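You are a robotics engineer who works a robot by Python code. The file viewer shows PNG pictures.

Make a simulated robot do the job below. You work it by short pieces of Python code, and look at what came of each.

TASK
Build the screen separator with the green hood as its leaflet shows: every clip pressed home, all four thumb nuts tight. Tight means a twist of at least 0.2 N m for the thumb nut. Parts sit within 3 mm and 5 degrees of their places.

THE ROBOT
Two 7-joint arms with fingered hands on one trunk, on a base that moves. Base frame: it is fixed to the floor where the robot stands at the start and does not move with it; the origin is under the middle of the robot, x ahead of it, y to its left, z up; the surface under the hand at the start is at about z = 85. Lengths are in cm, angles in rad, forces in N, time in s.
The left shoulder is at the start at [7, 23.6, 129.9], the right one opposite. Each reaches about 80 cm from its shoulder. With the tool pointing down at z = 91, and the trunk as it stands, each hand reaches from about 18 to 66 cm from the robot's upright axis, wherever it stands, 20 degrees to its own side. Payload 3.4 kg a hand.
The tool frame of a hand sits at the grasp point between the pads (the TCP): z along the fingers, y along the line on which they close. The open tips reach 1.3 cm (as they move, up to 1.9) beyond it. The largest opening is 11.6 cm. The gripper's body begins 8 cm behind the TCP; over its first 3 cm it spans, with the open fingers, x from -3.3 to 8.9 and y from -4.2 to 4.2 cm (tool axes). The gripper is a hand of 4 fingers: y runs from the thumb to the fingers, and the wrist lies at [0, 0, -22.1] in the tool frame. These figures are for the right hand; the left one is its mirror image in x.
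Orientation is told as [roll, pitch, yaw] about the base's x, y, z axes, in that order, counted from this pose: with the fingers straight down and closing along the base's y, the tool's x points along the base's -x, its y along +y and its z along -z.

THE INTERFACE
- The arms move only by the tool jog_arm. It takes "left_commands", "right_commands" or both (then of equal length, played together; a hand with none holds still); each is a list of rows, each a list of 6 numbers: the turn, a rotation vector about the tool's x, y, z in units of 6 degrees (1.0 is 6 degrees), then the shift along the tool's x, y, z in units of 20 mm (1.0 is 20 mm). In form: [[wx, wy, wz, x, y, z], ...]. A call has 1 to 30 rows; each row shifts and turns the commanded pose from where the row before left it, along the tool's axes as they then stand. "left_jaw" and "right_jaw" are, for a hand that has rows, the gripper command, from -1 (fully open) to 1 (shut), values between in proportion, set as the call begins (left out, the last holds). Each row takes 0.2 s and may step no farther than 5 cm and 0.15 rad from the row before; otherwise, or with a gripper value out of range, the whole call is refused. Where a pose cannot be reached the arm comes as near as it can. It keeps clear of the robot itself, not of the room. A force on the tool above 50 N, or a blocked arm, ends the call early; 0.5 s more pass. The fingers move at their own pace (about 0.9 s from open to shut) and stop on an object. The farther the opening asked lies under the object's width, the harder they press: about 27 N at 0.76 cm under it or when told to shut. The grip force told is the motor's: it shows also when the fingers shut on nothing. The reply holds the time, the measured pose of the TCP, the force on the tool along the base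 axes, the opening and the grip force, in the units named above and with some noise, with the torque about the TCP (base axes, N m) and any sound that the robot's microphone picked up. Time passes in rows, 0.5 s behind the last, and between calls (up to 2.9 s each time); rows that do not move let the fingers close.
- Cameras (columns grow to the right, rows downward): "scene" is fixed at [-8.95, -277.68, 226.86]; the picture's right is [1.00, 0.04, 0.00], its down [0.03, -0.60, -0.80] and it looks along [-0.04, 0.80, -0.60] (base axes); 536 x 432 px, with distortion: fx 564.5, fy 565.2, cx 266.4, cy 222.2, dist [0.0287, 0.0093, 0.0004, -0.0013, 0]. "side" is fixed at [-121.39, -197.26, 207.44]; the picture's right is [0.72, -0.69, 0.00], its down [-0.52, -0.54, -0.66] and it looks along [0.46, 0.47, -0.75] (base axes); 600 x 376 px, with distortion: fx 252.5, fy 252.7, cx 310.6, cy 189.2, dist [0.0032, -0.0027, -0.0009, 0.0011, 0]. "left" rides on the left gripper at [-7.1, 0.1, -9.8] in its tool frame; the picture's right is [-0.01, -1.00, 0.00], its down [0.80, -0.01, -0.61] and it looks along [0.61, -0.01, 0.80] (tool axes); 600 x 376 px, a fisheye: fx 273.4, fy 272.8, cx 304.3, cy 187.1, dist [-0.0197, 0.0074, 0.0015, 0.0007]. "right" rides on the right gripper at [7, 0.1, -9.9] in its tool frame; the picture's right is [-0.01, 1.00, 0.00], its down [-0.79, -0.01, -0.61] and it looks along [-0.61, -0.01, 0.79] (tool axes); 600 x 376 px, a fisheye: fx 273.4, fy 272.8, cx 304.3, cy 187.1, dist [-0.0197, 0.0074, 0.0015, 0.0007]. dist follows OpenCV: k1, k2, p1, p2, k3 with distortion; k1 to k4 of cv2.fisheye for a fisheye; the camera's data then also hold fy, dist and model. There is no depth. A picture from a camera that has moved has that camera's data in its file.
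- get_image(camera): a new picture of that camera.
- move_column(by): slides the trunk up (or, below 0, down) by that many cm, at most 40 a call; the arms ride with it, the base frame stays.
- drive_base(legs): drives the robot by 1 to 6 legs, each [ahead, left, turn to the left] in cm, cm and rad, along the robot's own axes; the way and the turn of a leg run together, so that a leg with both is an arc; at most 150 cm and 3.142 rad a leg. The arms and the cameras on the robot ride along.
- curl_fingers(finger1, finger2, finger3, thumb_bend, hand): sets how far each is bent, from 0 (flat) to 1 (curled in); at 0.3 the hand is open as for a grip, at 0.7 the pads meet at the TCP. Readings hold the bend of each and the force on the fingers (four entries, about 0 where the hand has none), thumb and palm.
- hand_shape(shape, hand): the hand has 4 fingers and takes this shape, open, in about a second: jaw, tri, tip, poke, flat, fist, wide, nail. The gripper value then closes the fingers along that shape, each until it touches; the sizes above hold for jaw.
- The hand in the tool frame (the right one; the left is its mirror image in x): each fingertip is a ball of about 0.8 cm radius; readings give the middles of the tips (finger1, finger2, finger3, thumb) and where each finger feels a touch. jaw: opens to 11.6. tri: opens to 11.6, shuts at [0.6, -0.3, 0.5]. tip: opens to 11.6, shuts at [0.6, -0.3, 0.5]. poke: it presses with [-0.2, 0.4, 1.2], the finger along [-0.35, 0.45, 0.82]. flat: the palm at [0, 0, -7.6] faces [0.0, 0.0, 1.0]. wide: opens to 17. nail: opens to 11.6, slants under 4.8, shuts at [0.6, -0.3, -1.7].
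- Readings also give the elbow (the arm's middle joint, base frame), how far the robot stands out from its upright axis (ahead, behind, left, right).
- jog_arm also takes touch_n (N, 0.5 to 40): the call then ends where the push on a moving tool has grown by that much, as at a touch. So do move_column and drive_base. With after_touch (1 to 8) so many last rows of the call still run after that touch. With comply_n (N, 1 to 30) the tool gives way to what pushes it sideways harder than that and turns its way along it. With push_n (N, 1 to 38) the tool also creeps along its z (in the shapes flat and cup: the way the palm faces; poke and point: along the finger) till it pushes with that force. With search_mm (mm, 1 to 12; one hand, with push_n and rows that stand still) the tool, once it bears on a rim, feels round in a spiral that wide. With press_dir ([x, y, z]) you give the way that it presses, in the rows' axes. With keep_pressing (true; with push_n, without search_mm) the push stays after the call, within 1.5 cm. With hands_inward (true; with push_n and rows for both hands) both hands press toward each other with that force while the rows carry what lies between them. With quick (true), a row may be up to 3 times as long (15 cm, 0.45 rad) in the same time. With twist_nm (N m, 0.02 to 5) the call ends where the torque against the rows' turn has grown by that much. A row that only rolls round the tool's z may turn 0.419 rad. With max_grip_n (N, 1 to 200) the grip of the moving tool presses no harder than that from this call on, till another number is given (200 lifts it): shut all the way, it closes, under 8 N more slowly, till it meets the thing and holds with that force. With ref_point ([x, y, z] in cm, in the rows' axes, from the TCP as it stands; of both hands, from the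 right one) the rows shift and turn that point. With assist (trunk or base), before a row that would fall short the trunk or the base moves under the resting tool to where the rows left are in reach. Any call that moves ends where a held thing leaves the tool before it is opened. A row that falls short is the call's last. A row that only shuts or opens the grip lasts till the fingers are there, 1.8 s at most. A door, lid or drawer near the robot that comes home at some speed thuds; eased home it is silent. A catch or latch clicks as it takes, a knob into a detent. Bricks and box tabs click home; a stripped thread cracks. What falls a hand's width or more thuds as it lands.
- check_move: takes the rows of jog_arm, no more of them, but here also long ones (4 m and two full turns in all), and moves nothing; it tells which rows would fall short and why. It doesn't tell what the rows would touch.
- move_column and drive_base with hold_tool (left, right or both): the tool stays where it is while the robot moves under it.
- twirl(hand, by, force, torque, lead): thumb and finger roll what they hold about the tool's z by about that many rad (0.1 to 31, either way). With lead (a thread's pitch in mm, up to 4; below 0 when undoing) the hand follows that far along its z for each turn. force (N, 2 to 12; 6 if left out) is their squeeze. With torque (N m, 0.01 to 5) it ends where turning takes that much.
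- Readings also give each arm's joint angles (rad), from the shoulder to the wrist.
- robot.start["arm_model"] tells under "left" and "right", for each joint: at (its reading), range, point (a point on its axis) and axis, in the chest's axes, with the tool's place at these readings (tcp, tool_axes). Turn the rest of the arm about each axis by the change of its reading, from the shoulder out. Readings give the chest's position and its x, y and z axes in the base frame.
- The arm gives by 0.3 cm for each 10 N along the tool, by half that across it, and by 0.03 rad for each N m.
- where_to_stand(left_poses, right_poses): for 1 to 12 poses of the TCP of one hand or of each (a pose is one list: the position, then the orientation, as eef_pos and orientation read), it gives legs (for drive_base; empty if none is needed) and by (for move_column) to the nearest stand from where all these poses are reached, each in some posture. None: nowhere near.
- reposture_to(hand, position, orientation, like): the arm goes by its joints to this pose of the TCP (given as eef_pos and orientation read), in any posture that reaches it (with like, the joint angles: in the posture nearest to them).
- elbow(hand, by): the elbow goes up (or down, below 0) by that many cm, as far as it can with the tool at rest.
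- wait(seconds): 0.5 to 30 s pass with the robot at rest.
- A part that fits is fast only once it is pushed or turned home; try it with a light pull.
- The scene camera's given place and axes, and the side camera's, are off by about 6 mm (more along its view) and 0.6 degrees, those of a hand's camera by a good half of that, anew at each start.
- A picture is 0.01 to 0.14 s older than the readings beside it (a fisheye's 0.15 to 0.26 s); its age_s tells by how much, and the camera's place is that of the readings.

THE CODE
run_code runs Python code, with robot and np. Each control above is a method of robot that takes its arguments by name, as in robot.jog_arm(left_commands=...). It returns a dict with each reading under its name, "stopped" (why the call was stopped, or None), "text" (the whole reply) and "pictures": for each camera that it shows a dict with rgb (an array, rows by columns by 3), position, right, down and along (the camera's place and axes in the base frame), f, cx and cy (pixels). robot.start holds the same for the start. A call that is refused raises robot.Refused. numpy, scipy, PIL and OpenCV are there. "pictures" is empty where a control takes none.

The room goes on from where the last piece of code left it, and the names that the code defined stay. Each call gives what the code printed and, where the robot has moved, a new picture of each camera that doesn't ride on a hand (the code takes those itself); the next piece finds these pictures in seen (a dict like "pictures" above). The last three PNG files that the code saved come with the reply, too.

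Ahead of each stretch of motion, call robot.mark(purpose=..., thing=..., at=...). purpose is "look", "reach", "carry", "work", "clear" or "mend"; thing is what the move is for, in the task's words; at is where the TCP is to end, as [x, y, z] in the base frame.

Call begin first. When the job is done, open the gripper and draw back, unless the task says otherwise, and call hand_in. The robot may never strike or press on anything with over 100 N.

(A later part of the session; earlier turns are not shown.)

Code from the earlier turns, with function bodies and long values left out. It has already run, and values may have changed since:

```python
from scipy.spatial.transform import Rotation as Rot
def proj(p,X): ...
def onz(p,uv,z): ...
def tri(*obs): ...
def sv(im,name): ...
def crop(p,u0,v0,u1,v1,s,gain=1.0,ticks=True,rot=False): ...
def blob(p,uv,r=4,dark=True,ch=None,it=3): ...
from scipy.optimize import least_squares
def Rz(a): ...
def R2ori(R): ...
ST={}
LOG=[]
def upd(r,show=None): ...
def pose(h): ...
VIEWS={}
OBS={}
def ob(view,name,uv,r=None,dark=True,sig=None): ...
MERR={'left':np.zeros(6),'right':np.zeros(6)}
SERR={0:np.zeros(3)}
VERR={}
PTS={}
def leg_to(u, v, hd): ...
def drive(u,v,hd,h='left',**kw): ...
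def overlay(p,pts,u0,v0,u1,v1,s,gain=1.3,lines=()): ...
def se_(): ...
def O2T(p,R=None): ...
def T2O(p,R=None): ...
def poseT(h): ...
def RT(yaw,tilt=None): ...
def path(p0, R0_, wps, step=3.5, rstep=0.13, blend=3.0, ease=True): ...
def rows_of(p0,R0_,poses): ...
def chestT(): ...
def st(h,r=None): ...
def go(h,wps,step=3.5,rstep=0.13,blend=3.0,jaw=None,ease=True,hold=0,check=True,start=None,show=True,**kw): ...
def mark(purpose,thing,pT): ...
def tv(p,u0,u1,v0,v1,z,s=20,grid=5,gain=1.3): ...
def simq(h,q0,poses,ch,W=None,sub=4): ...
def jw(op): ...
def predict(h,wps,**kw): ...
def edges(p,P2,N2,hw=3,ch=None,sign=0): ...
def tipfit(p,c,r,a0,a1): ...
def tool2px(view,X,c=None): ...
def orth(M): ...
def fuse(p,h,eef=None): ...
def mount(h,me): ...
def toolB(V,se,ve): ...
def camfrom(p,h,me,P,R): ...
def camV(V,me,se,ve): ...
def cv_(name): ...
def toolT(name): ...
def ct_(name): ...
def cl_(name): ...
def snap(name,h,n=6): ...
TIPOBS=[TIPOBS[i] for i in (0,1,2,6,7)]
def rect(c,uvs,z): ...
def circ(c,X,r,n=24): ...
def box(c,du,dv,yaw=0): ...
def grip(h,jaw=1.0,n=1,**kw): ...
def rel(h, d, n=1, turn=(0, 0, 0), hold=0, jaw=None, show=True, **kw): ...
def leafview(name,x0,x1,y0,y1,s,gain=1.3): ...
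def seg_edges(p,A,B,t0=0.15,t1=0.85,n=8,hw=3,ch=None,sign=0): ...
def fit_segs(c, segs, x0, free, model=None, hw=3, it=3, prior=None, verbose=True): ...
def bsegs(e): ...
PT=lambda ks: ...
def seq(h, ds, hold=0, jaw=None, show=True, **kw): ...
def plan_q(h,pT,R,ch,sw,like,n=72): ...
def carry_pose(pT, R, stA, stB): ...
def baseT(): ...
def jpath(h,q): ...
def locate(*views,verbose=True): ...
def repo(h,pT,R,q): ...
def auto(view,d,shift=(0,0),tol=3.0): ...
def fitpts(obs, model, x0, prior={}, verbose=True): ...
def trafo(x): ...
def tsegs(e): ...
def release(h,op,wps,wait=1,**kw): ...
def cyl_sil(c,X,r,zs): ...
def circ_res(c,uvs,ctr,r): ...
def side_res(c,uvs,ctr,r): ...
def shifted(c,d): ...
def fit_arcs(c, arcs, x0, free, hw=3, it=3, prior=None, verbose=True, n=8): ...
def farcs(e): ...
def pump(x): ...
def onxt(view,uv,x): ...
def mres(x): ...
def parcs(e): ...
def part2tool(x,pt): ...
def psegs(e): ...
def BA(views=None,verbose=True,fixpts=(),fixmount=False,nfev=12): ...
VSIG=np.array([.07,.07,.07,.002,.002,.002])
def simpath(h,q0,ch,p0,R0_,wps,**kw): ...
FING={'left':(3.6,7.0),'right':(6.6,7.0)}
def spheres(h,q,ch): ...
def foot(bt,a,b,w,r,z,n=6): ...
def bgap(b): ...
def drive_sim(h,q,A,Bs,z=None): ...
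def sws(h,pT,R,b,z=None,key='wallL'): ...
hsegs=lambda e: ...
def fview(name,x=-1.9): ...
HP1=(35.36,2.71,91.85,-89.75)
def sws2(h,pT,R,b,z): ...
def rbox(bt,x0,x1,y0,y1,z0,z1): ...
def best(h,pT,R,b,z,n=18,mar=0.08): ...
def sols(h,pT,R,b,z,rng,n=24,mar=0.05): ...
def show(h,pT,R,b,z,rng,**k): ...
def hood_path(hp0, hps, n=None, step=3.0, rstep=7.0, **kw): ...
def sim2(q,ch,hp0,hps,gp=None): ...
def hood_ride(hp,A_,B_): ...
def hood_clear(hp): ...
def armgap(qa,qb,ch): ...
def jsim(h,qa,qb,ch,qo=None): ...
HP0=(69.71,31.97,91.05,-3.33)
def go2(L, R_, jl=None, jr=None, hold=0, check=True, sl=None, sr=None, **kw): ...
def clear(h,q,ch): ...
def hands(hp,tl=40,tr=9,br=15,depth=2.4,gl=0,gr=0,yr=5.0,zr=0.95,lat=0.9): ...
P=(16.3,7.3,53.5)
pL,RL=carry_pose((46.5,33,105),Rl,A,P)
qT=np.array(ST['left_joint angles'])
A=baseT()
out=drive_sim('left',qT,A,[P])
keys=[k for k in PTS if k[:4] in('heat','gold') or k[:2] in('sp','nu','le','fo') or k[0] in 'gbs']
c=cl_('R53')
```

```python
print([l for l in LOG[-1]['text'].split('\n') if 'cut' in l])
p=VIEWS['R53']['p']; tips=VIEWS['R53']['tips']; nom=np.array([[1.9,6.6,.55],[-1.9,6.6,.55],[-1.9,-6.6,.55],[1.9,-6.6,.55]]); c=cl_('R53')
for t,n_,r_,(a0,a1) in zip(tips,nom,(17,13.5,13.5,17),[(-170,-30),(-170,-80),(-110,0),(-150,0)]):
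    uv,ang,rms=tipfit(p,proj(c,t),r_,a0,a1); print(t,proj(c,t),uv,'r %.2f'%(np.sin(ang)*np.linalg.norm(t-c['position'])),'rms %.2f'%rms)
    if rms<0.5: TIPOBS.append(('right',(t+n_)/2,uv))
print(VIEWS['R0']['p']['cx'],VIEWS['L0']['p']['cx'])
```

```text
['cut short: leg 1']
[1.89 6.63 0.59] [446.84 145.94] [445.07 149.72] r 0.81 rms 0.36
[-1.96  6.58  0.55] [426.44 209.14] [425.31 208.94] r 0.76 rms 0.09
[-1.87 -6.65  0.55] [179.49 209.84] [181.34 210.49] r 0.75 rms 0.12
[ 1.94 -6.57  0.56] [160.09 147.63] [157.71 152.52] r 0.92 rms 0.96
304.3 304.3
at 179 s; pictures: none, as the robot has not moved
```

```python
def calR(views):
    def res(x):
        me=x[:6]; out=[me/np.array([.3,.3,.35,.006,.006,.006])]
        tb=[t for t in TIPOBS if t[0]=='right']; e=proj(camfrom(VIEWS['R53']['p'],'right',me,np.zeros(3),np.eye(3)),np.array([t[1] for t in tb]))-np.array([t[2] for t in tb]); out.append(e.ravel()/1.0)
        for i,v in enumerate(views):
            ve=x[6+6*i:12+6*i]; V=VIEWS[v]; ks=[k for k in OBS[v] if k in PTS]; out.append(ve/VSIG/1.5)
            out.append(((proj(camV(V,me,SERR.get(V['stance']),ve),np.array([PTS[k] for k in ks]))-np.array([OBS[v][k][0] for k in ks]))/np.array([OBS[v][k][1] for k in ks])[:,None]).ravel())
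        return np.concatenate(out)
    s=least_squares(res,np.r_[MERR['right'],np.zeros(6*len(views))],loss='soft_l1',f_scale=2,x_scale='jac'); MERR['right']=s.x[:6]
    for i,v in enumerate(views): VERR[v]=s.x[6+6*i:12+6*i]
    print(np.round(s.x[:6],4).tolist(),[np.round(VERR[v],3).tolist() for v in views],np.round(s.fun[6:12],1))
print(VSIG,np.round(MERR['right'],4).tolist(),np.round(MERR['left'],4).tolist())
calR(['R0','R2','R53'])
c=ct_('R53'); print('table back edge',[onz(c,uv,85.1).round(1).tolist() for uv in [(492,100),(485,125),(477,152)]])
x,ln=fit_segs(c,lambda e:[((e[0],-7,0),(e[0],6,0),.05,.95),((-9,-7.5,0),(16,-7.5,0),.05,.95)],[*HP0[:3],0,0,HP0[3],16.55],[6])
print('end x',x[6])
sv(overlay(c,{},420,0,540,180,5,1.5,lines=ln+[[(90.3,-10,85.1),(90.3,43,85.1)]]),'a.png')
D=hands(HP0,gr=.5,yr=6.6,zr=.55); qR1=np.array(ST['right_joint angles']); qL=np.array(ST['left_joint angles']); FING['right']=(6.6,7.1)
for off,sw in [((-4,-1.5,19),85),((-5,-1.5,21),88)]:
    pR=D['right'][0]+off; qR,s=plan_q('right',pR,D['right'][1],chestT(),sw,[1.6,1.1,-1.8,1.3,-1.3,1.3,-2.0]); print(pR,qR,s); jsim('right',qR1,qR,chestT(),qL)
    qs=simpath('right',qR,chestT(),pR,D['right'][1],[(D['right'][0]+[0,0,5],D['right'][1]),D['right']])
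```

```text
[0.07 0.07 0.07 0.   0.   0.  ] [-0.0551, -0.4769, 0.1829, -0.0018, -0.0059, -0.0025] [0.0905, 0.5488, -0.1127, -0.0006, 0.0012, 0.0001]
[-0.0181, -0.5605, 0.0747, 0.0002, -0.0052, -0.0012] [[0.006, 0.009, -0.066, 0.001, 0.0, -0.0], [0.038, -0.112, -0.009, 0.002, 0.0, -0.002], [0.147, -0.082, -0.036, -0.001, 0.001, 0.002]] [ 0.3 -1.9  0.1  0.9 -0.9  0.3]
table back edge [[90.4, 20.2, 85.1], [90.2, 14.5, 85.1], [90.2, 7.9, 85.1]]
fit [69.71, 31.97, 91.05, 0.0, 0.0, -3.33, 16.512] res [0.0, -0.07] sd [0.11, 0.11]
end x 16.511756574733322
[ 77.12  30.3  109.17] [ 1.6   1.11 -1.7   1.38 -1.3   1.28 -1.95] 85.0
    {'leaf': (9.3, 'tip'), 'wallL': (4.6, 'cam'), 'wallB': (4.8, 'cam'), 'stud': (27.8, 'tip')} (5.0, 'knuckle', 'tip') [[52.0, 26.0, 121.0], [61.0, 25.0, 122.0], [68.0, 22.0, 122.0], [73.0, 19.0, 121.0], [75.0, 18.0, 117.0], [76.0, 20.0, 114.0], [76.0, 24.0, 111.0], [75.0, 28.0, 109.0], [77.0, 30.0, 109.0]]
  q [ 1.18  0.69 -1.68  0.61 -1.12  1.03 -2.42] sw 76 {'leaf': (4.2, 'fore'), 'wallL': (3.1, 'cam'), 'wallB': (0.8, 'knuckle'), 'stud': (30.2, 'upper')} maxq4 1.34 err 0.2
[ 76.12  30.3  111.17] [ 1.68  1.13 -1.74  1.43 -1.28  1.3  -1.91] 85.0
    {'leaf': (9.9, 'tip'), 'wallL': (4.6, 'cam'), 'wallB': (5.7, 'cam'), 'stud': (27.8, 'tip')} (5.0, 'knuckle', 'tip') [[52.0, 26.0, 121.0], [61.0, 24.0, 122.0], [68.0, 21.0, 123.0], [72.0, 19.0, 121.0], [75.0, 18.0, 118.0], [75.0, 21.0, 115.0], [75.0, 24.0, 112.0], [74.0, 28.0, 111.0], [76.0, 30.0, 111.0]]
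  q [ 1.19  0.69 -1.72  0.61 -1.08  1.02 -2.42] sw 74 {'leaf': (4.3, 'fore'), 'wallL': (3.1, 'cam'), 'wallB': (0.8, 'knuckle'), 'stud': (30.3, 'upper')} maxq4 1.40 err 0.2
at 179 s; pictures: a.png
```

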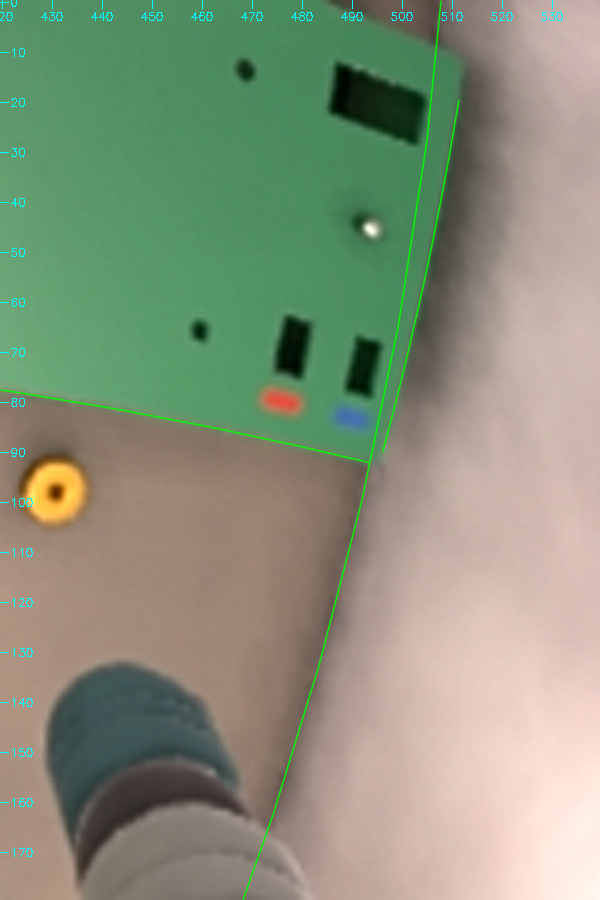

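```python
pR=D['right'][0]+(-4,-1.5,19); qR,s=plan_q('right',pR,D['right'][1],chestT(),85,[1.6,1.1,-1.8,1.3,-1.3,1.3,-2.0])
mark('reach','green hood',D['right'][0])
repo('right',pR,D['right'][1],qR)
upd(robot.curl_fingers(finger3=0.0,thumb_bend=0.0,hand='right'),'right'); print(ST['right_fingertips'],ST['right_bend'],ST['left_fingertips'])
snap('R54','right'); OBS['R54']={}
sv(overlay(cv_('R54'),{k:PTS[k] for k in keys},0,0,600,376,2,1.4),'a.png')
```

```text
right t 183.5 T [ 77.21  30.43 109.13] rpyT [ -9.28  14.95 -93.35] F [ 0.   -0.81 -0.3 ] M [0.01 0.03 0.01] open 11.56 gf 0.0 ff [0.0, 0.0, 0.0, 0.0, 0.0, 0.0]
    q [ 1.58  1.12 -1.67  1.4  -1.31  1.28 -1.94] sw 86 elbT [ 66.63  -2.93 133.06] {'leaf': (14.5, 'knuckle'), 'wallL': (4.8, 'cam'), 'wallB': (5.0, 'knuckle'), 'stud': (31.8, 'upper')} chestT [ 16.37   7.8  133.35] hd 53.7
     ['stops so far: 1']
right t 184.3 T [ 77.2   30.43 109.13] rpyT [ -9.28  14.95 -93.35] F [-0.27 -0.24  0.7 ] M [ 0.   -0.02  0.01] open 14.33 gf 0.0 ff [0.0, 0.0, 0.0, 0.0, 0.0, 0.0]
    q [ 1.57  1.12 -1.67  1.4  -1.31  1.28 -1.94] sw 86 elbT [ 66.63  -2.93 133.06] {'leaf': (14.5, 'knuckle'), 'wallL': (4.8, 'cam'), 'wallB': (5.1, 'knuckle'), 'stud': (31.8, 'upper')} chestT [ 16.37   7.81 133.35] hd 53.7
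     ['left_mean force: [-0.09, -0.04, -0.17]', 'right_mean force: [0.07, 0.07, -0.2]', 'stops so far: 1']
[[1.89, 6.63, 0.59], [-1.96, 6.58, 0.55], [-1.87, -9.01, -0.98], [1.92, -9.14, -1.06]] [0.3, 0.3, 0.03, 0.0] [[-1.94, 3.79, 0.5], [1.84, 3.82, 0.43], [1.86, -3.78, 0.46], [-1.95, -3.85, 0.27]]
at 184 s; pictures: scene, side, a.png
```

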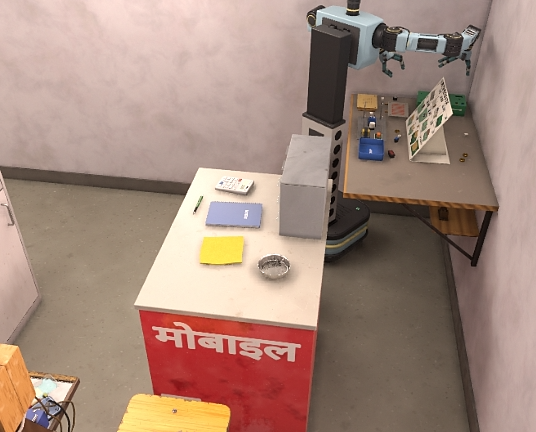

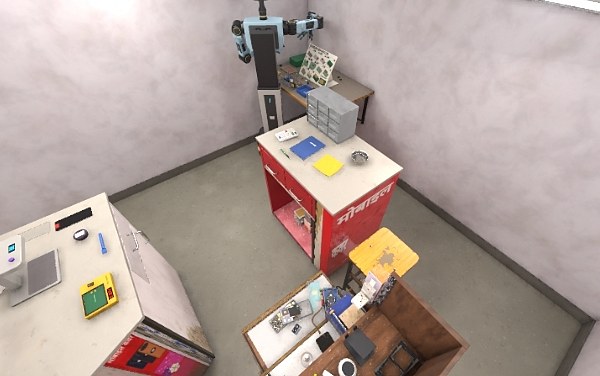

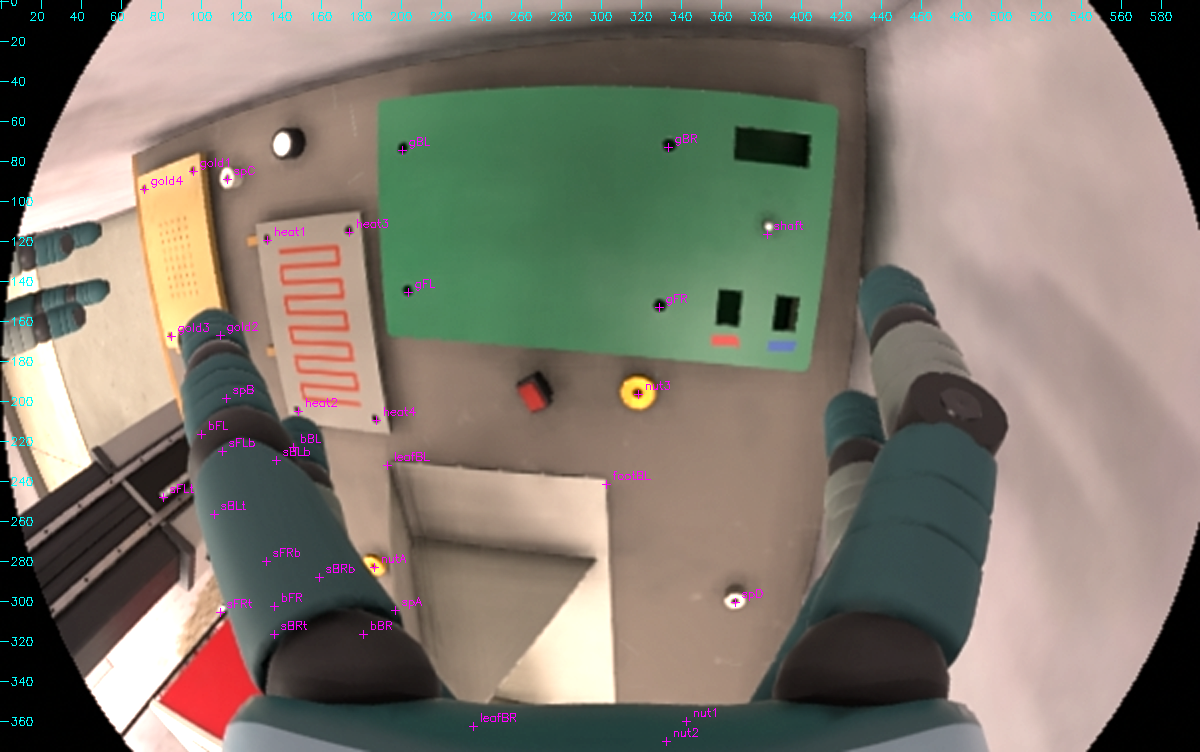

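```python
auto('R54',{'gFL':5,'gBL':5,'gFR':6,'gBR':6,'heat1':3.5,'heat2':3.5,'heat3':4,'heat4':4,'nut3':4,'spD':2.5,'gold1':2.5,'gold4':2.2,'spC':2.2})
calR(['R0','R2','R53','R54']); c=ct_('R54'); print(toolT('R54')[0],poseT('right')[0])
def rect(e,k): 
    x,y,a,b=e[4*k:4*k+4]; P_=[(x+a/2,y+b/2,0),(x+a/2,y-b/2,0),(x-a/2,y-b/2,0),(x-a/2,y+b/2,0)]; return [(P_[i],P_[(i+1)%4],.2,.8) for i in range(4)]
segs=lambda e:rect(e,0)+rect(e,1)+rect(e,2)+[((e[12],-7,0),(e[12],7,0),.05,.95)]
x,ln=fit_segs(c,segs,[*HP0[:3],0,0,HP0[3],13.2,4.7,4.0,1.75,11.4,-4.3,1.35,2.0,14.6,-4.3,1.35,2.0,16.5],list(range(6,19)))
PANEL=x[6:]; 
sh=blob(VIEWS['R54']['p'],(383.5,112.7),4,dark=False); s2=blob(VIEWS['R53']['p'],(493.7,45.3),3,dark=False)
X,e=tri((c,sh),(ct_('R53'),s2)); print('shaft',X,e,Rz(-np.radians(HP0[3]))@(X-HP0[:3]), Rz(-np.radians(HP0[3]))@(onz(c,sh,91.87)-HP0[:3]))
sv(overlay(c,{},320,40,440,195,6,1.4,lines=ln),'a.png')
sv(np.hstack([crop(VIEWS['R54']['p'],120,50,170,100,10,1.4),crop(VIEWS['R54']['p'],242,170,292,220,10,1.6)]),'b.png')
```

```text
[('gFL', [-0.2, -1.2]), ('gBL', [0.3, -1.2]), ('gFR', [0.3, -1.3]), ('gBR', [0.4, -1.2]), ('heat1', [-0.4, -0.8]), ('heat2', 'lost'), ('heat3', [-0.2, -1.2]), ('heat4', [-0.6, -0.9]), ('nut3', [-0.3, -0.9]), ('spD', [-0.2, -0.5]), ('gold1', [-0.3, -0.6]), ('gold4', [-0.2, -0.4]), ('spC', [0.1, -0.6])]
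[-0.0351, -0.5405, 0.0824, -0.0004, -0.006, -0.0012] [[-0.002, 0.013, -0.071, 0.001, -0.0, -0.001], [0.041, -0.114, -0.018, 0.001, 0.0, -0.002], [0.149, -0.073, -0.038, -0.002, 0.001, 0.001], [-0.066, -0.138, 0.037, 0.001, -0.002, 0.0]] [ 0.4 -2.2  0.2  0.6 -0.9  0.1]
[ 77.11  30.24 109.18] [ 77.2   30.43 109.13]
fit [69.71, 31.97, 91.05, 0.0, 0.0, -3.33, 13.103, 4.772, 3.984, 1.787, 11.489, -4.198, 1.299, 1.999, 14.703, -4.216, 1.33, 1.986, 16.518] res [0.01, 0.0, 0.0, 0.0, 0.0, -0.0, -0.0, 0.0, 0.0, -0.0, 0.0, -0.0, 0.0] sd [0.19, 0.12, 0.12, 0.15, 0.14, 0.18, 0.12, 0.1, 0.21, 0.17, 0.1, 0.1, 0.1]
shaft [82.85 31.75 91.8 ] [0.004053362366943344, 0.004053362366939231] [13.13  0.54  0.75] [13.12  0.55  0.82]
at 184 s; pictures: a.png, b.png
```

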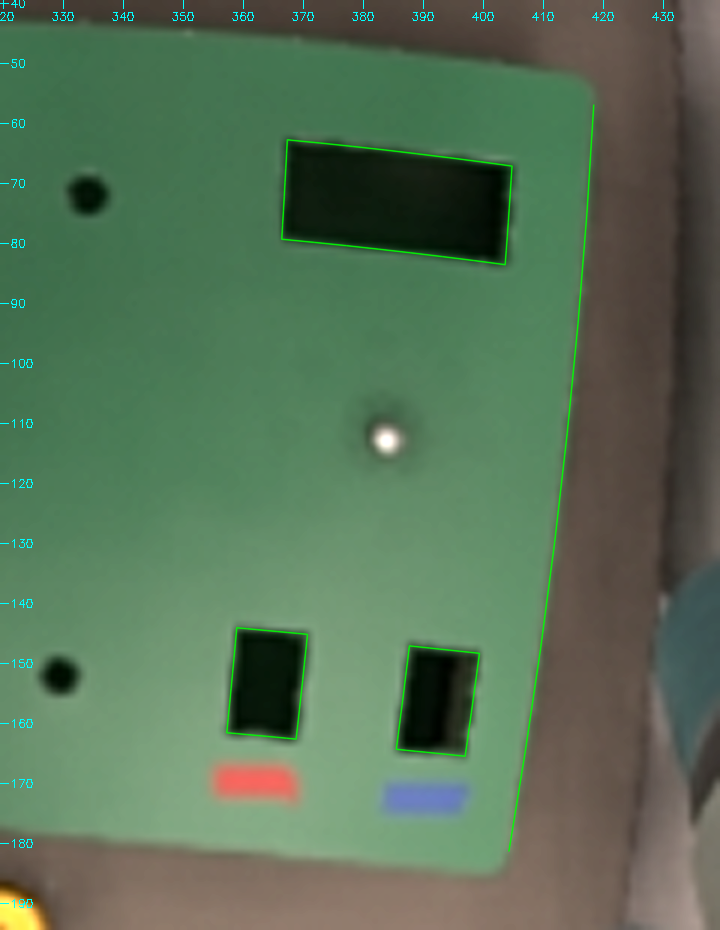

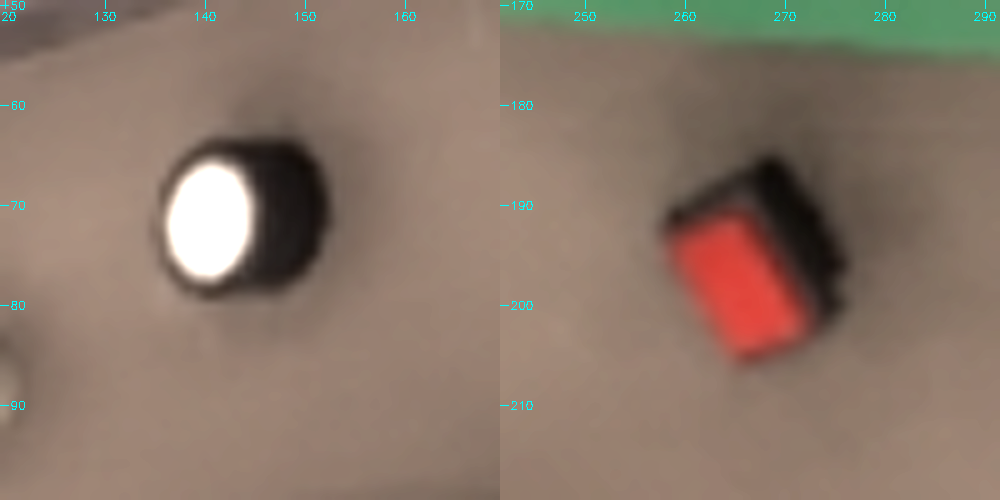

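```python
def hands(hp,tl=40,tr=11,br=15,depth=2.2,gl=0,gr=0,yr=5.0,zr=0.5,lat=0.9):
    Rh=Rz(np.radians(hp[3])); O=np.array(hp[:3],float); Ry=lambda a:Rot.from_rotvec([0,np.radians(a),0]).as_matrix(); Rx=lambda a:Rot.from_rotvec([np.radians(a),0,0]).as_matrix()
    Rl=Ry(-tl)@RT(-90); pl=np.array([-9.5-0.78-gl,lat*.7,-depth-.2])-Rl@[0,-3.8,0.4]
    Rr=Rx(br)@Ry(tr)@RT(-90); pr=np.array([16.52+0.78+gr,lat,-depth])-Rr@[0,yr,zr]
    return {'left':(O+Rh@pl,Rh@Rl),'right':(O+Rh@pr,Rh@Rr)}
def paths2(wl,wr,sl=None,sr=None,**kw):
    sl=sl or poseT('left'); sr=sr or poseT('right'); L=path(*sl,wl,**kw); R_=path(*sr,wr,**kw); n=max(len(L),len(R_))
    def fit(s0,w):
        k=dict(kw); st_=k.pop('step',3.5); rs=k.pop('rstep',.13); lo,hi=0.02,1.0
        for f in np.linspace(1,.02,200):
            o=path(*s0,w,step=st_*f,rstep=rs*f,**k)
            if len(o)>=n: break
        return o if len(o)==n else o[-n:]
    return fit(sl,wl),fit(sr,wr)
D=hands(HP0,gl=.4,gr=.5,yr=6.6,zr=.57); print(D['left'][0],D['right'][0])
wl=[(D['left'][0]+[-3,0,6],D['left'][1]),(D['left'][0]+[-1.0,0,2.5],D['left'][1])]; wr=[(D['right'][0]+[-.5,0,8],D['right'][1]),(D['right'][0]+[0,0,4],D['right'][1])]
predict('left',wl); predict('right',wr)
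L,R_=paths2(wl,wr,sl=toolT('L53'),sr=toolT('R54'),step=3.0); print(len(L),len(R_))
go2(L,R_,hold=2,sl=toolT('L53'),sr=toolT('R54'))
snap('R55','right'); snap('L55','left'); OBS['R55']={}; OBS['L55']={}
def hood_lines(hp):
    Rh=Rz(np.radians(hp[3])); f=lambda x,y,z:Rh@[x,y,z]+hp[:3]
    return [[f(-9.5,-7.5,z),f(16.52,-7.5,z),f(16.52,7.5,z),f(-9.5,7.5,z),f(-9.5,-7.5,z)] for z in (0,)]+[[f(-9.5,-7.5,-5.9),f(-9.5,7.5,-5.9)]]
sv(overlay(ct_('R55'),PT(keys),0,0,600,376,2,1.4,lines=hood_lines(HP0)),'a.png'); sv(overlay(ct_('L55'),PT(keys),0,0,600,376,2,1.4,lines=hood_lines(HP0)),'b.png')
```

```text
[61.73 33.07 91.4 ] [81.15 31.73 90.61]
pred q [ 0.41 -0.26 -0.85  1.22  0.23 -0.98 -0.13] sw 171 {'leaf': (13.3, 'cam'), 'wallL': (3.8, 'elbow'), 'wallB': (25.4, 'tip'), 'stud': (17.3, 'cam')}
pred q [ 1.26  0.82 -1.67  0.81 -1.16  1.1  -2.32] sw 78 {'leaf': (7.3, 'fore'), 'wallL': (3.5, 'cam'), 'wallB': (1.0, 'knuckle'), 'stud': (31.1, 'upper')}
8 8
left t 186.4 T [60.64 33.12 94.12] rpyT [ 39.99   0.11 -93.17] F [ 0.47  0.26 -0.2 ] M [-0.02 -0.03 -0.02] open 5.92 gf 0.0 ff [0.0, 0.0, 0.0, 0.0, 0.0, 0.0]
    q [ 0.52 -0.18 -0.99  1.23  0.33 -0.96  0.01] sw 158 elbT [ 15.79  34.65 110.98] {'leaf': (13.4, 'cam'), 'wallL': (1.9, 'elbow'), 'wallB': (25.3, 'tip'), 'stud': (17.4, 'cam')} chestT [ 16.42   7.85 133.13] hd 53.7
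right t 186.4 T [81.27 31.65 94.51] rpyT [-11.06  15.07 -93.12] F [-1.05  0.37 -0.8 ] M [-0.05 -0.04  0.03] open 14.37 gf 0.1 ff [0.0, 0.0, 0.0, 0.1, 0.0, 0.0]
    q [ 1.28  0.81 -1.7   0.8  -1.14  1.1  -2.33] sw 77 elbT [ 65.32   4.99 126.93] {'leaf': (7.3, 'fore'), 'wallL': (3.3, 'cam'), 'wallB': (0.9, 'knuckle'), 'stud': (31.0, 'upper')} chestT [ 16.42   7.85 133.13] hd 53.7
     ['left_mean force: [0.5, -0.05, -0.76]', 'right_mean force: [0.67, 0.18, -0.2]', "left joints allow a turn about the tool's z of: [4.538, 0.0]", "right joints allow a turn about the tool's z of: [5.411, -0.698]", 'stops so far: 1']
at 186 s; pictures: scene, side, a.png, b.png
```

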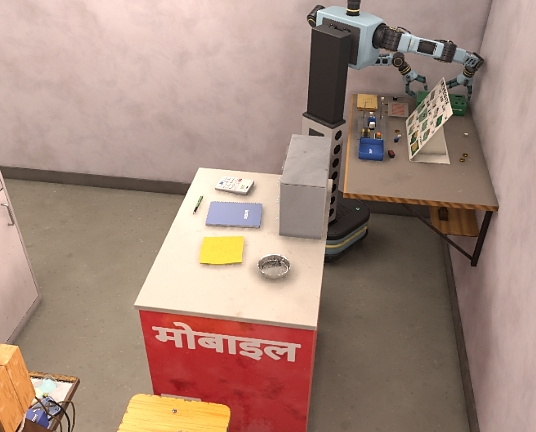

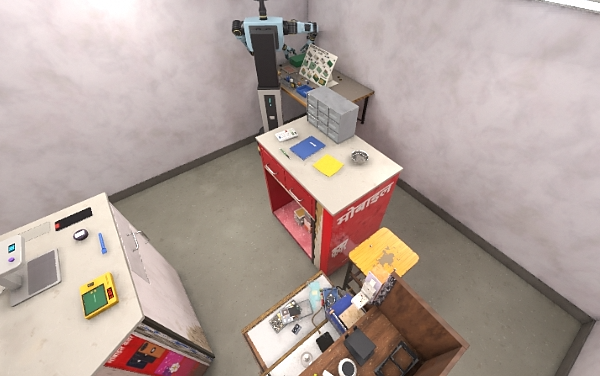

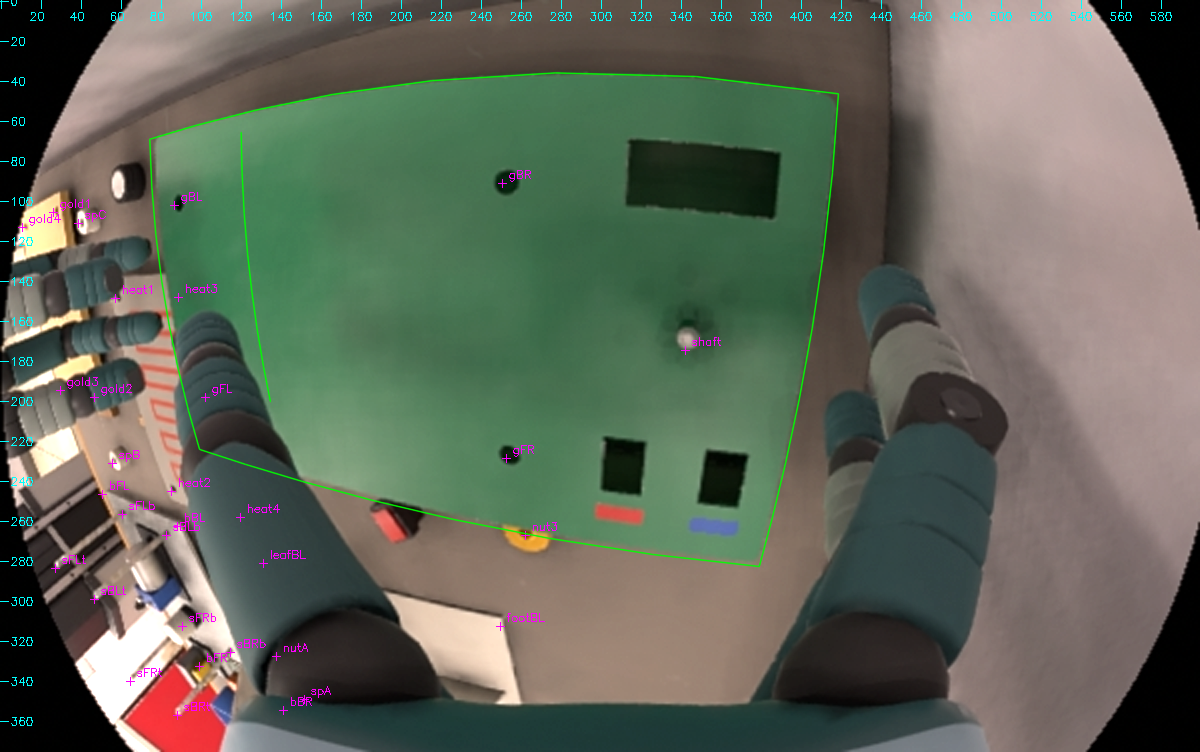

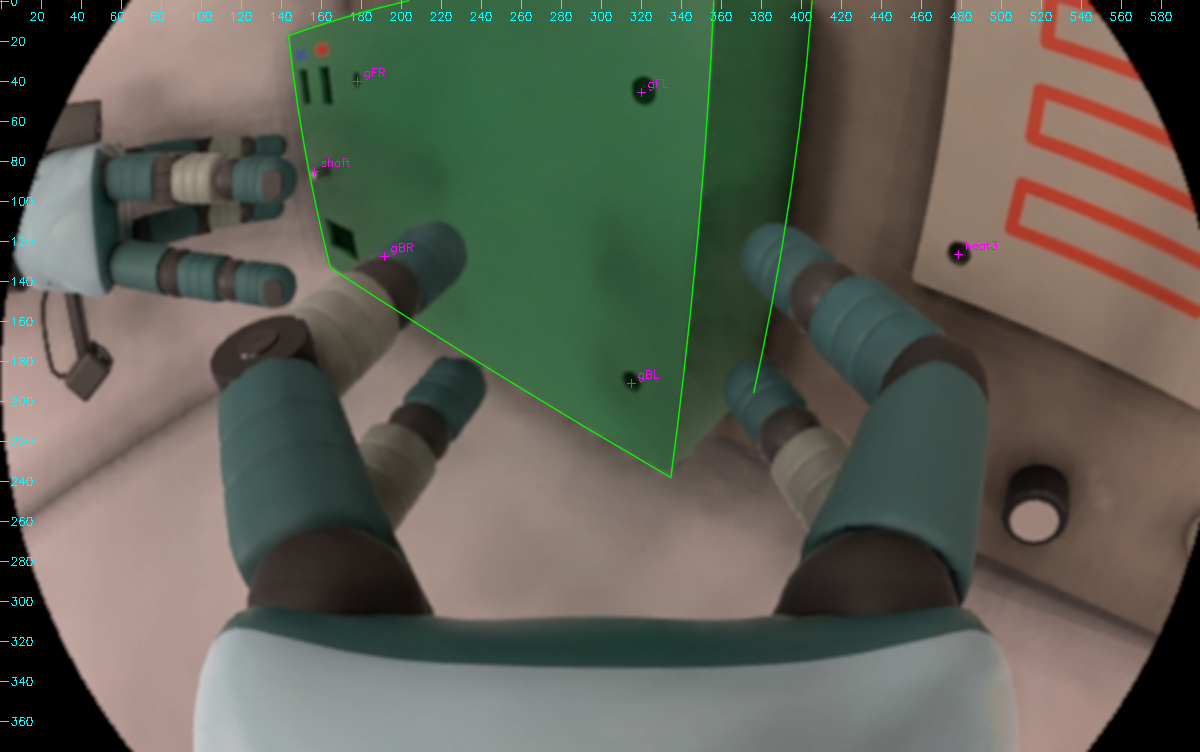

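```python
auto('L55',{'gFL':10,'gBL':7,'heat3':9,'gFR':3.5},tol=4); auto('R55',{'gBR':10,'gFR':8,'gBL':5},tol=4)
def locv(v,sig=2.0):
    # correct only this view's tool pose, from fixed points
    V=VIEWS[v]; ks=list(OBS[v]); X=np.array([PTS[k] for k in ks]); U=np.array([OBS[v][k][0] for k in ks]); S_=np.array([OBS[v][k][1] for k in ks])[:,None]
    f=lambda ve:np.r_[ve/(VSIG*np.array([sig]*3+[1]*3)),((proj(camV(V,MERR[V['h']],SERR.get(V['stance']),ve),X)-U)/S_).ravel()]
    s=least_squares(f,np.zeros(6),loss='soft_l1',f_scale=2,x_scale='jac'); VERR[v]=s.x; P_,R=toolT(v)
    print(v,'ve',np.round(s.x,3).tolist(),'res',np.round(s.fun[6:].reshape(-1,2)*S_,1).tolist(),'tool',P_,np.degrees(R2ori(R)))
locv('L55'); locv('R55')
for v,h in (('L55','left'),('R55','right')):
    P_,R=toolT(v); print(h,[ (Rz(-np.radians(HP0[3]))@(P_+R@t-HP0[:3])).round(2).tolist() for t in np.array(ST[h+'_fingertips'])])
L,R_=paths2([(D['left'][0]+[-.3,0,.3],D['left'][1]),D['left']],[D['right']],sl=toolT('L55'),sr=toolT('R55'),step=1.0,blend=.5); print(len(L),len(R_))
go2(L,R_,hold=2,sl=toolT('L55'),sr=toolT('R55'),touch_n=5)
snap('R56','right'); snap('L56','left'); OBS['R56']={}; OBS['L56']={}
auto('L56',{'gFL':11,'gBL':8,'heat3':10},tol=5); auto('R56',{'gBR':12,'gFR':9},tol=5); locv('L56'); locv('R56')
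for v,h in (('L56','left'),('R56','right')):
    P_,R=toolT(v); print(h,[ (Rz(-np.radians(HP0[3]))@(P_+R@t-HP0[:3])).round(2).tolist() for t in np.array(ST[h+'_fingertips'])])
sv(overlay(ct_('R56'),PT(keys),0,0,600,376,2,1.4,lines=hood_lines(HP0)),'a.png'); sv(overlay(ct_('L56'),PT(keys),0,0,600,376,2,1.4,lines=hood_lines(HP0)),'b.png')
```

```text
[('gFL', [0.9, -1.1]), ('gBL', [-0.1, -1.2]), ('heat3', [0.1, -0.7]), ('gFR', [-0.4, -1.1])]
[('gBR', [1.9, -0.5]), ('gFR', [1.5, -1.7]), ('gBL', [2.4, -0.9])]
L55 ve [0.017, 0.056, 0.027, -0.0, 0.002, 0.003] res [[-0.3, -0.1], [0.2, 0.2], [0.0, -0.1], [0.2, -0.0]] tool [60.65 33.12 94.06] [ 39.86   0.1  -93.  ]
R55 ve [-0.028, -0.01, 0.21, 0.0, 0.001, 0.001] res [[0.1, -0.0], [-0.0, -0.0], [-0.1, 0.1]] tool [81.16 31.69 94.77] [-11.12  15.06 -93.16]
left [[-5.87, -1.31, 5.05], [-5.91, 2.47, 5.13], [-11.73, 2.47, 0.24], [-11.88, -1.34, 0.33]]
right [[17.83, 2.72, 2.42], [17.8, -1.01, 1.47], [2.57, -2.25, 5.97], [2.68, 1.49, 6.93]]
6 6
left t 189.1 T [61.84 33.17 91.35] rpyT [ 40.28  -0.11 -93.63] F [ 0.62 -0.12  0.1 ] M [-0.01  0.04 -0.02] open 5.92 gf 0.1 ff [0.0, 0.1, 0.0, 0.0, 0.0, 0.0]
    q [ 0.62 -0.19 -1.12  1.06  0.43 -0.81  0.06] sw 149 elbT [ 17.29  35.9  112.77] {'leaf': (12.2, 'cam'), 'wallL': (0.7, 'elbow'), 'wallB': (24.1, 'tip'), 'stud': (17.5, 'cam')} chestT [ 16.43   7.87 133.18] hd 53.7
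right t 189.1 T [81.26 31.81 90.44] rpyT [-10.94  15.07 -93.12] F [ 0.12 -0.19  0.1 ] M [ 0.   -0.03  0.03] open 14.37 gf 0.0 ff [0.0, 0.0, 0.1, 0.1, 0.0, 0.1]
    q [ 1.18  0.67 -1.67  0.57 -1.09  1.08 -2.46] sw 76 elbT [ 63.84   7.61 124.11] {'leaf': (4.4, 'fore'), 'wallL': (3.1, 'cam'), 'wallB': (0.7, 'knuckle'), 'stud': (30.1, 'upper')} chestT [ 16.43   7.87 133.18] hd 53.7
     ['left_mean force: [0.12, -0.01, 0.08]', 'right_mean force: [0.17, 0.1, 0.0]', "left joints allow a turn about the tool's z of: [4.363, 0.0]", "right joints allow a turn about the tool's z of: [5.585, -0.524]", 'stops so far: 1']
[('gFL', [-0.8, 1.4]), ('gBL', [-1.2, 1.7]), ('heat3', [-0.3, 2.3])]
[('gBR', [1.5, -1.2]), ('gFR', [1.3, -0.7])]
L56 ve [0.005, -0.051, -0.092, -0.002, 0.0, 0.002] res [[-0.1, 0.1], [0.1, -0.0], [0.1, -0.1]] tool [61.85 33.04 91.25] [ 40.27  -0.26 -93.53]
R56 ve [-0.074, -0.04, 0.021, -0.0, 0.0, -0.001] res [[0.1, 0.0], [-0.1, 0.0]] tool [81.22 31.83 90.37] [-10.89  15.04 -93.17]
left [[-4.7, -1.33, 2.28], [-4.71, 2.45, 2.33], [-10.49, 2.47, -2.6], [-10.68, -1.34, -2.49]]
right [[17.89, 2.85, -1.96], [17.86, -0.88, -2.91], [2.6, -2.1, 1.53], [2.72, 1.64, 2.49]]
at 189 s; pictures: scene, side, a.png, b.png
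```

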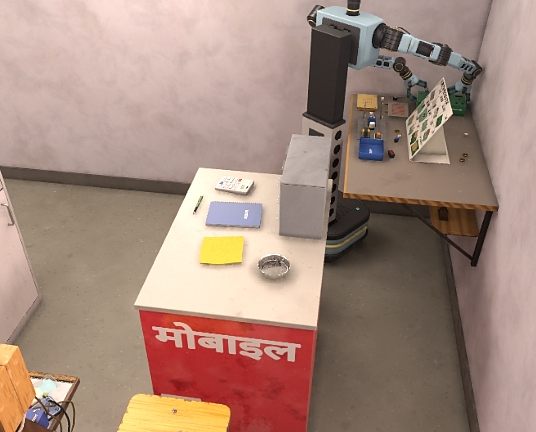

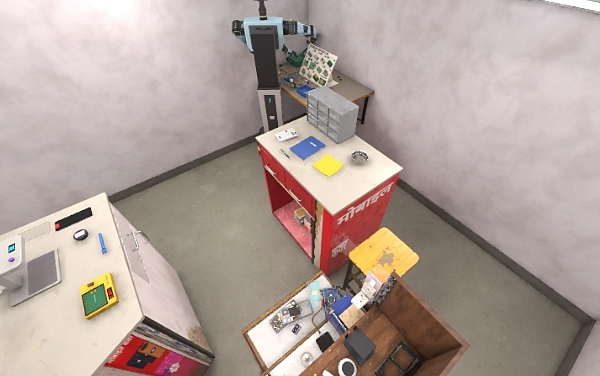

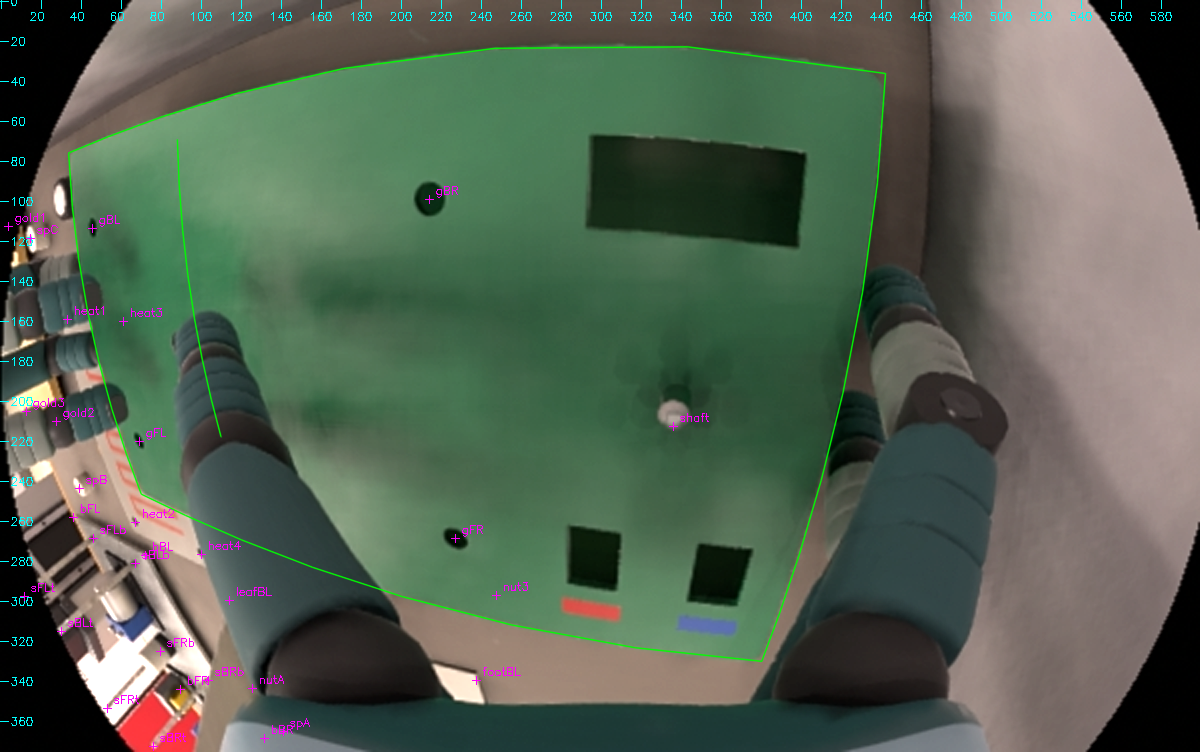

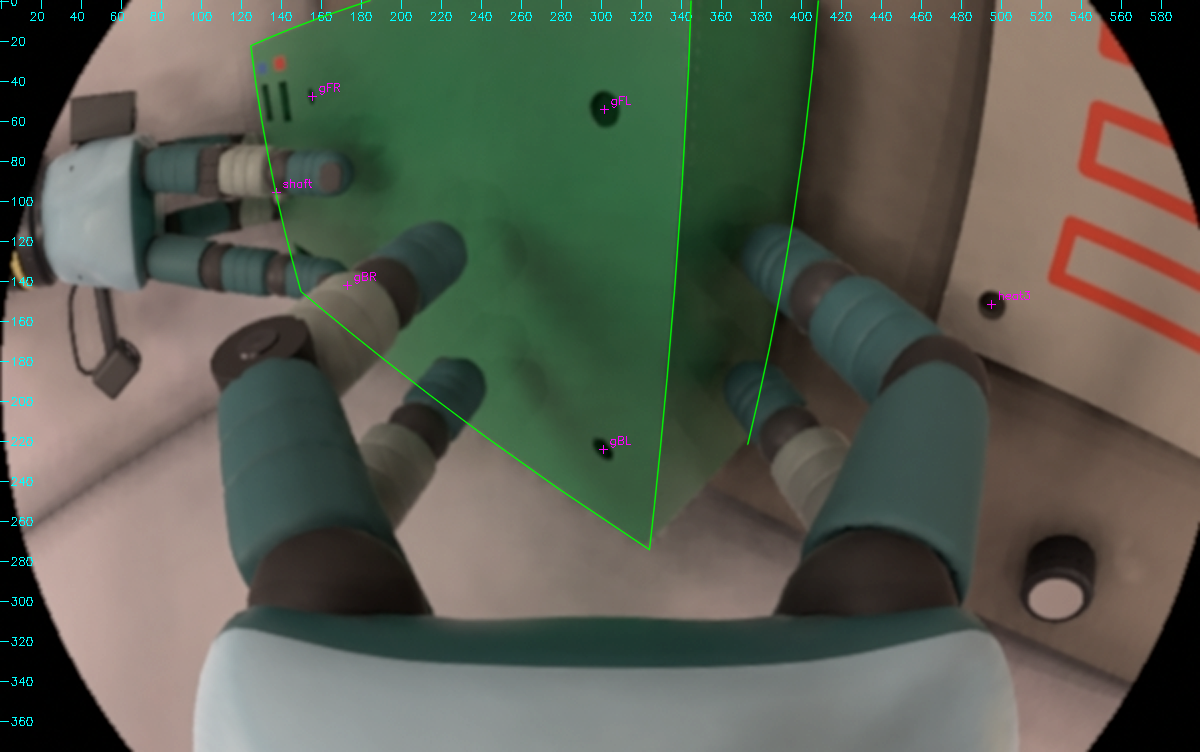

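```python
upd(robot.curl_fingers(finger1=0.43,finger2=0.43,hand='right'),'right'); st('left')
for h in ('left','right'): print(h,ST[h+'_fingertips'],ST[h+'_bend'],ST.get(h+'_touch'))
```

```text
right t 190.5 T [81.31 31.79 90.42] rpyT [-10.94  15.07 -93.12] F [2.58 0.32 0.3 ] M [-0.02  0.04 -0.01] open 13.29 gf 0.7 ff [1.2, 0.9, 0.0, 0.0, 0.0, 0.1]
    q [ 1.18  0.67 -1.67  0.57 -1.09  1.08 -2.46] sw 76 elbT [ 63.84   7.61 124.11] {'leaf': (4.4, 'fore'), 'wallL': (3.1, 'cam'), 'wallB': (0.7, 'knuckle'), 'stud': (30.1, 'upper')} chestT [ 16.47   7.87 133.18] hd 53.7
     ['left_mean force: [-0.11, 0.0, 0.12]', 'left_touch: [-, -, [1.89, -3.28, 0.94], [-1.74, -3.19, 0.93]]', 'right_mean force: [0.49, 0.07, -0.22]', 'right_touch: [[1.88, 4.81, 0.58], [-1.89, 4.77, 0.62], -, -]', 'stops so far: 1']
left t 190.5 T [61.83 33.16 91.34] rpyT [ 40.16  -0.11 -93.63] F [-0.86 -0.41  0.4 ] M [-0.    0.02  0.01] open 5.96 gf 0.0 ff [0.1, 0.0, 0.4, 0.0, 0.7, 0.1]
    q [ 0.62 -0.19 -1.12  1.06  0.43 -0.81  0.06] sw 149 elbT [ 17.02  35.9  112.6 ] {'leaf': (12.3, 'cam'), 'wallL': (0.7, 'elbow'), 'wallB': (24.1, 'tip'), 'stud': (17.5, 'cam')} chestT [ 16.47   7.87 133.18] hd 53.7
left [[-1.94, 3.79, 0.5], [1.84, 3.82, 0.43], [1.86, -3.78, 0.46], [-1.95, -3.85, 0.27]] [0.49, 0.49, 0.49, 0.49] [None, None, [1.89, -3.28, 0.94], [-1.74, -3.19, 0.93]]
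right [[1.87, 5.44, 0.48], [-1.88, 5.49, 0.53], [-1.94, -9.27, -1.08], [1.92, -9.14, -1.06]] [0.38, 0.38, 0.0, 0.0] [[1.88, 4.81, 0.58], [-1.89, 4.77, 0.62], None, None]
at 190 s; pictures: scene, side
```

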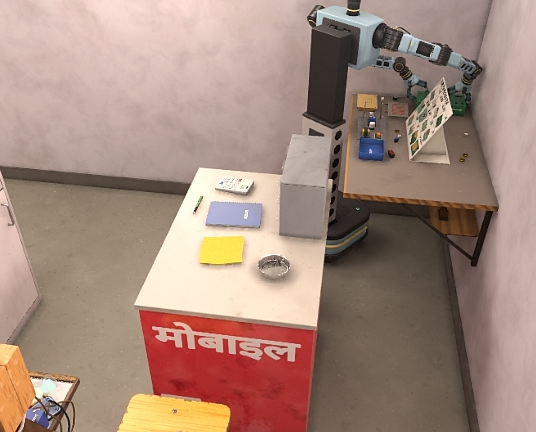

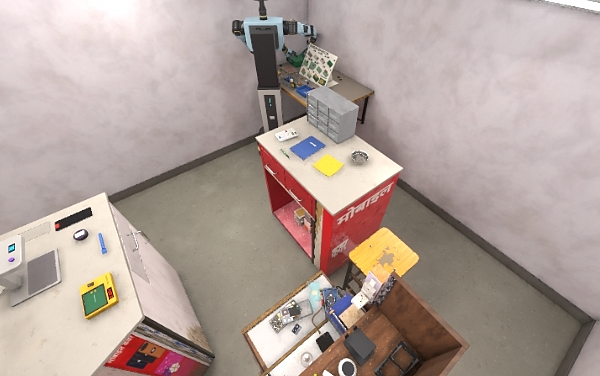

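```python
def refp(hp):
    pr_,Rr_=poseT('right'); mid=np.array(hp[:3])+Rz(np.radians(hp[3]))@[3.5,0.75,-2.3]; return (Rr_.T@(mid-pr_)).tolist()
def st2(r):
    st('left'); st('right',r)
    for h in ('left','right'): print('  ',h,ST[h+'_fingertips'])
r=upd(robot.jog_arm(left_commands=[[0]*6]*6,right_commands=[[0]*6]*6,push_n=16,hands_inward=True,ref_point=refp(HP0))); st2(r)
```

```text
left t 192.3 T [62.1  33.16 91.32] rpyT [ 39.19  -0.11 -93.46] F [-14.18  -0.27   5.1 ] M [-0.    0.5  -0.02] open 5.83 gf 1.0 ff [0.0, 0.0, 6.1, 0.0, 7.8, 0.0]
    q [ 0.63 -0.21 -1.12  1.03  0.44 -0.83  0.06] sw 149 elbT [ 17.49  35.54 112.79] {'leaf': (12.0, 'cam'), 'wallL': (0.9, 'elbow'), 'wallB': (23.8, 'tip'), 'stud': (17.8, 'cam')} chestT [ 16.54   7.8  133.22] hd 53.7
right t 192.3 T [80.99 31.65 90.56] rpyT [-10.37  15.07 -93.52] F [15.44 -0.99  0.4 ] M [-0.01 -0.14 -0.02] open 13.1 gf 7.8 ff [8.0, 7.4, 0.0, 0.1, 0.1, 0.1]
    q [ 1.19  0.71 -1.68  0.65 -1.11  1.05 -2.41] sw 76 elbT [ 64.3    6.61 124.55] {'leaf': (4.6, 'fore'), 'wallL': (3.2, 'cam'), 'wallB': (0.9, 'knuckle'), 'stud': (30.4, 'upper')} chestT [ 16.54   7.8  133.22] hd 53.7
     ['left_mean force: [-11.7, 1.75, 3.2]', 'left_touch: [-, -, [1.86, -3.63, 0.85], [-1.86, -3.59, 0.85]]', 'right_mean force: [12.01, -1.42, 0.16]', 'right_touch: [[1.93, 4.8, 0.5], [-1.87, 4.83, 0.54], -, -]', "left joints allow a turn about the tool's z of: [4.189, 0.0]", "right joints allow a turn about the tool's z of: [5.585, -0.524]", 'stops so far: 1']
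   left [[-1.9, 3.08, 0.37], [1.88, 3.1, 0.39], [1.93, -4.13, 0.44], [-1.91, -4.13, 0.48]]
   right [[1.89, 5.27, 0.4], [-1.85, 5.31, 0.32], [-1.94, -9.27, -1.08], [1.92, -9.14, -1.06]]
at 192 s; pictures: scene, side
```

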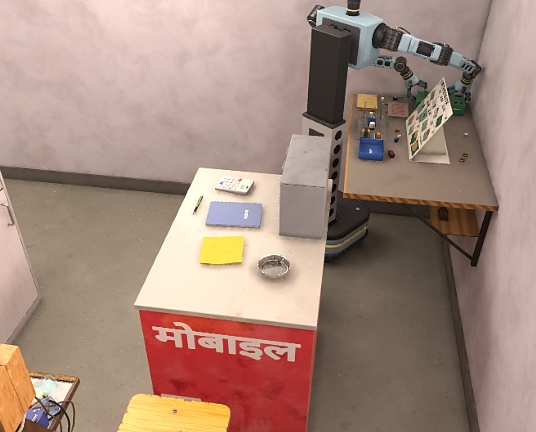

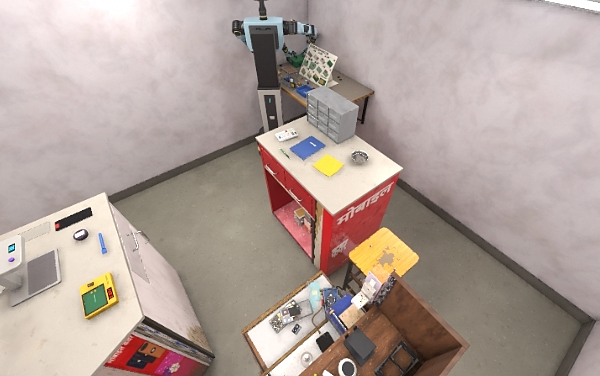

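```python
mark('carry','green hood',hands(HP1)['left'][0])
r=upd(robot.move_column(by=2.0)); st2(r)
snap('R57','right'); snap('L57','left'); OBS['R57']={}; OBS['L57']={}
HOLES={'FR':(7.69,-4.39,0),'BR':(7.69,4.39,0),'FL':(-7.69,-4.39,0),'BL':(-7.69,4.39,0)}
hp=np.array(HP0)+[-.3,0,1.9,0]
f=lambda hp:{k:Rz(np.radians(hp[3]))@v+hp[:3] for k,v in HOLES.items()}
sv(overlay(ct_('R57'),f(hp),0,0,600,376,2,1.4,lines=hood_lines(hp)),'a.png'); sv(overlay(ct_('L57'),f(hp),0,0,600,376,2,1.4,lines=hood_lines(hp)),'b.png')
```

```text
left t 193.3 T [62.02 33.2  92.94] rpyT [ 39.19  -0.11 -93.46] F [-12.92   0.19  -2.5 ] M [ 0.06  0.35 -0.01] open 5.96 gf 3.3 ff [0.1, 0.0, 6.3, 0.1, 7.5, 0.0]
    q [ 0.63 -0.21 -1.12  1.02  0.44 -0.82  0.06] sw 149 elbT [ 17.35  35.64 114.71] {'leaf': (12.5, 'cam'), 'wallL': (0.8, 'elbow'), 'wallB': (23.8, 'tip'), 'stud': (18.4, 'cam')} chestT [ 16.65   7.93 135.27] hd 53.7
right t 193.3 T [80.99 31.76 92.55] rpyT [-10.49  14.95 -93.52] F [13.86 -1.18 -0.8 ] M [ 0.01 -0.11 -0.06] open 13.0 gf 6.4 ff [7.2, 6.4, 0.1, 0.0, 0.0, 0.0]
    q [ 1.19  0.72 -1.69  0.66 -1.1   1.05 -2.4 ] sw 75 elbT [ 64.34   6.58 126.77] {'leaf': (6.6, 'fore'), 'wallL': (3.1, 'cam'), 'wallB': (0.9, 'knuckle'), 'stud': (32.4, 'upper')} chestT [ 16.65   7.93 135.27] hd 53.7
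     ['left_touch: [-, -, [1.9, -3.86, 0.84], [-1.92, -3.77, 0.83]]', 'right_touch: [[1.88, 4.69, 0.43], [-1.93, 4.68, 0.44], -, -]', 'stops so far: 1']
   left [[-1.98, 2.94, 0.38], [1.85, 2.96, 0.42], [1.86, -4.15, 0.43], [-1.93, -4.23, 0.31]]
   right [[1.82, 5.27, 0.42], [-1.88, 5.25, 0.37], [-1.94, -9.27, -1.08], [1.92, -9.14, -1.06]]
at 193 s; pictures: scene, side, a.png, b.png
```

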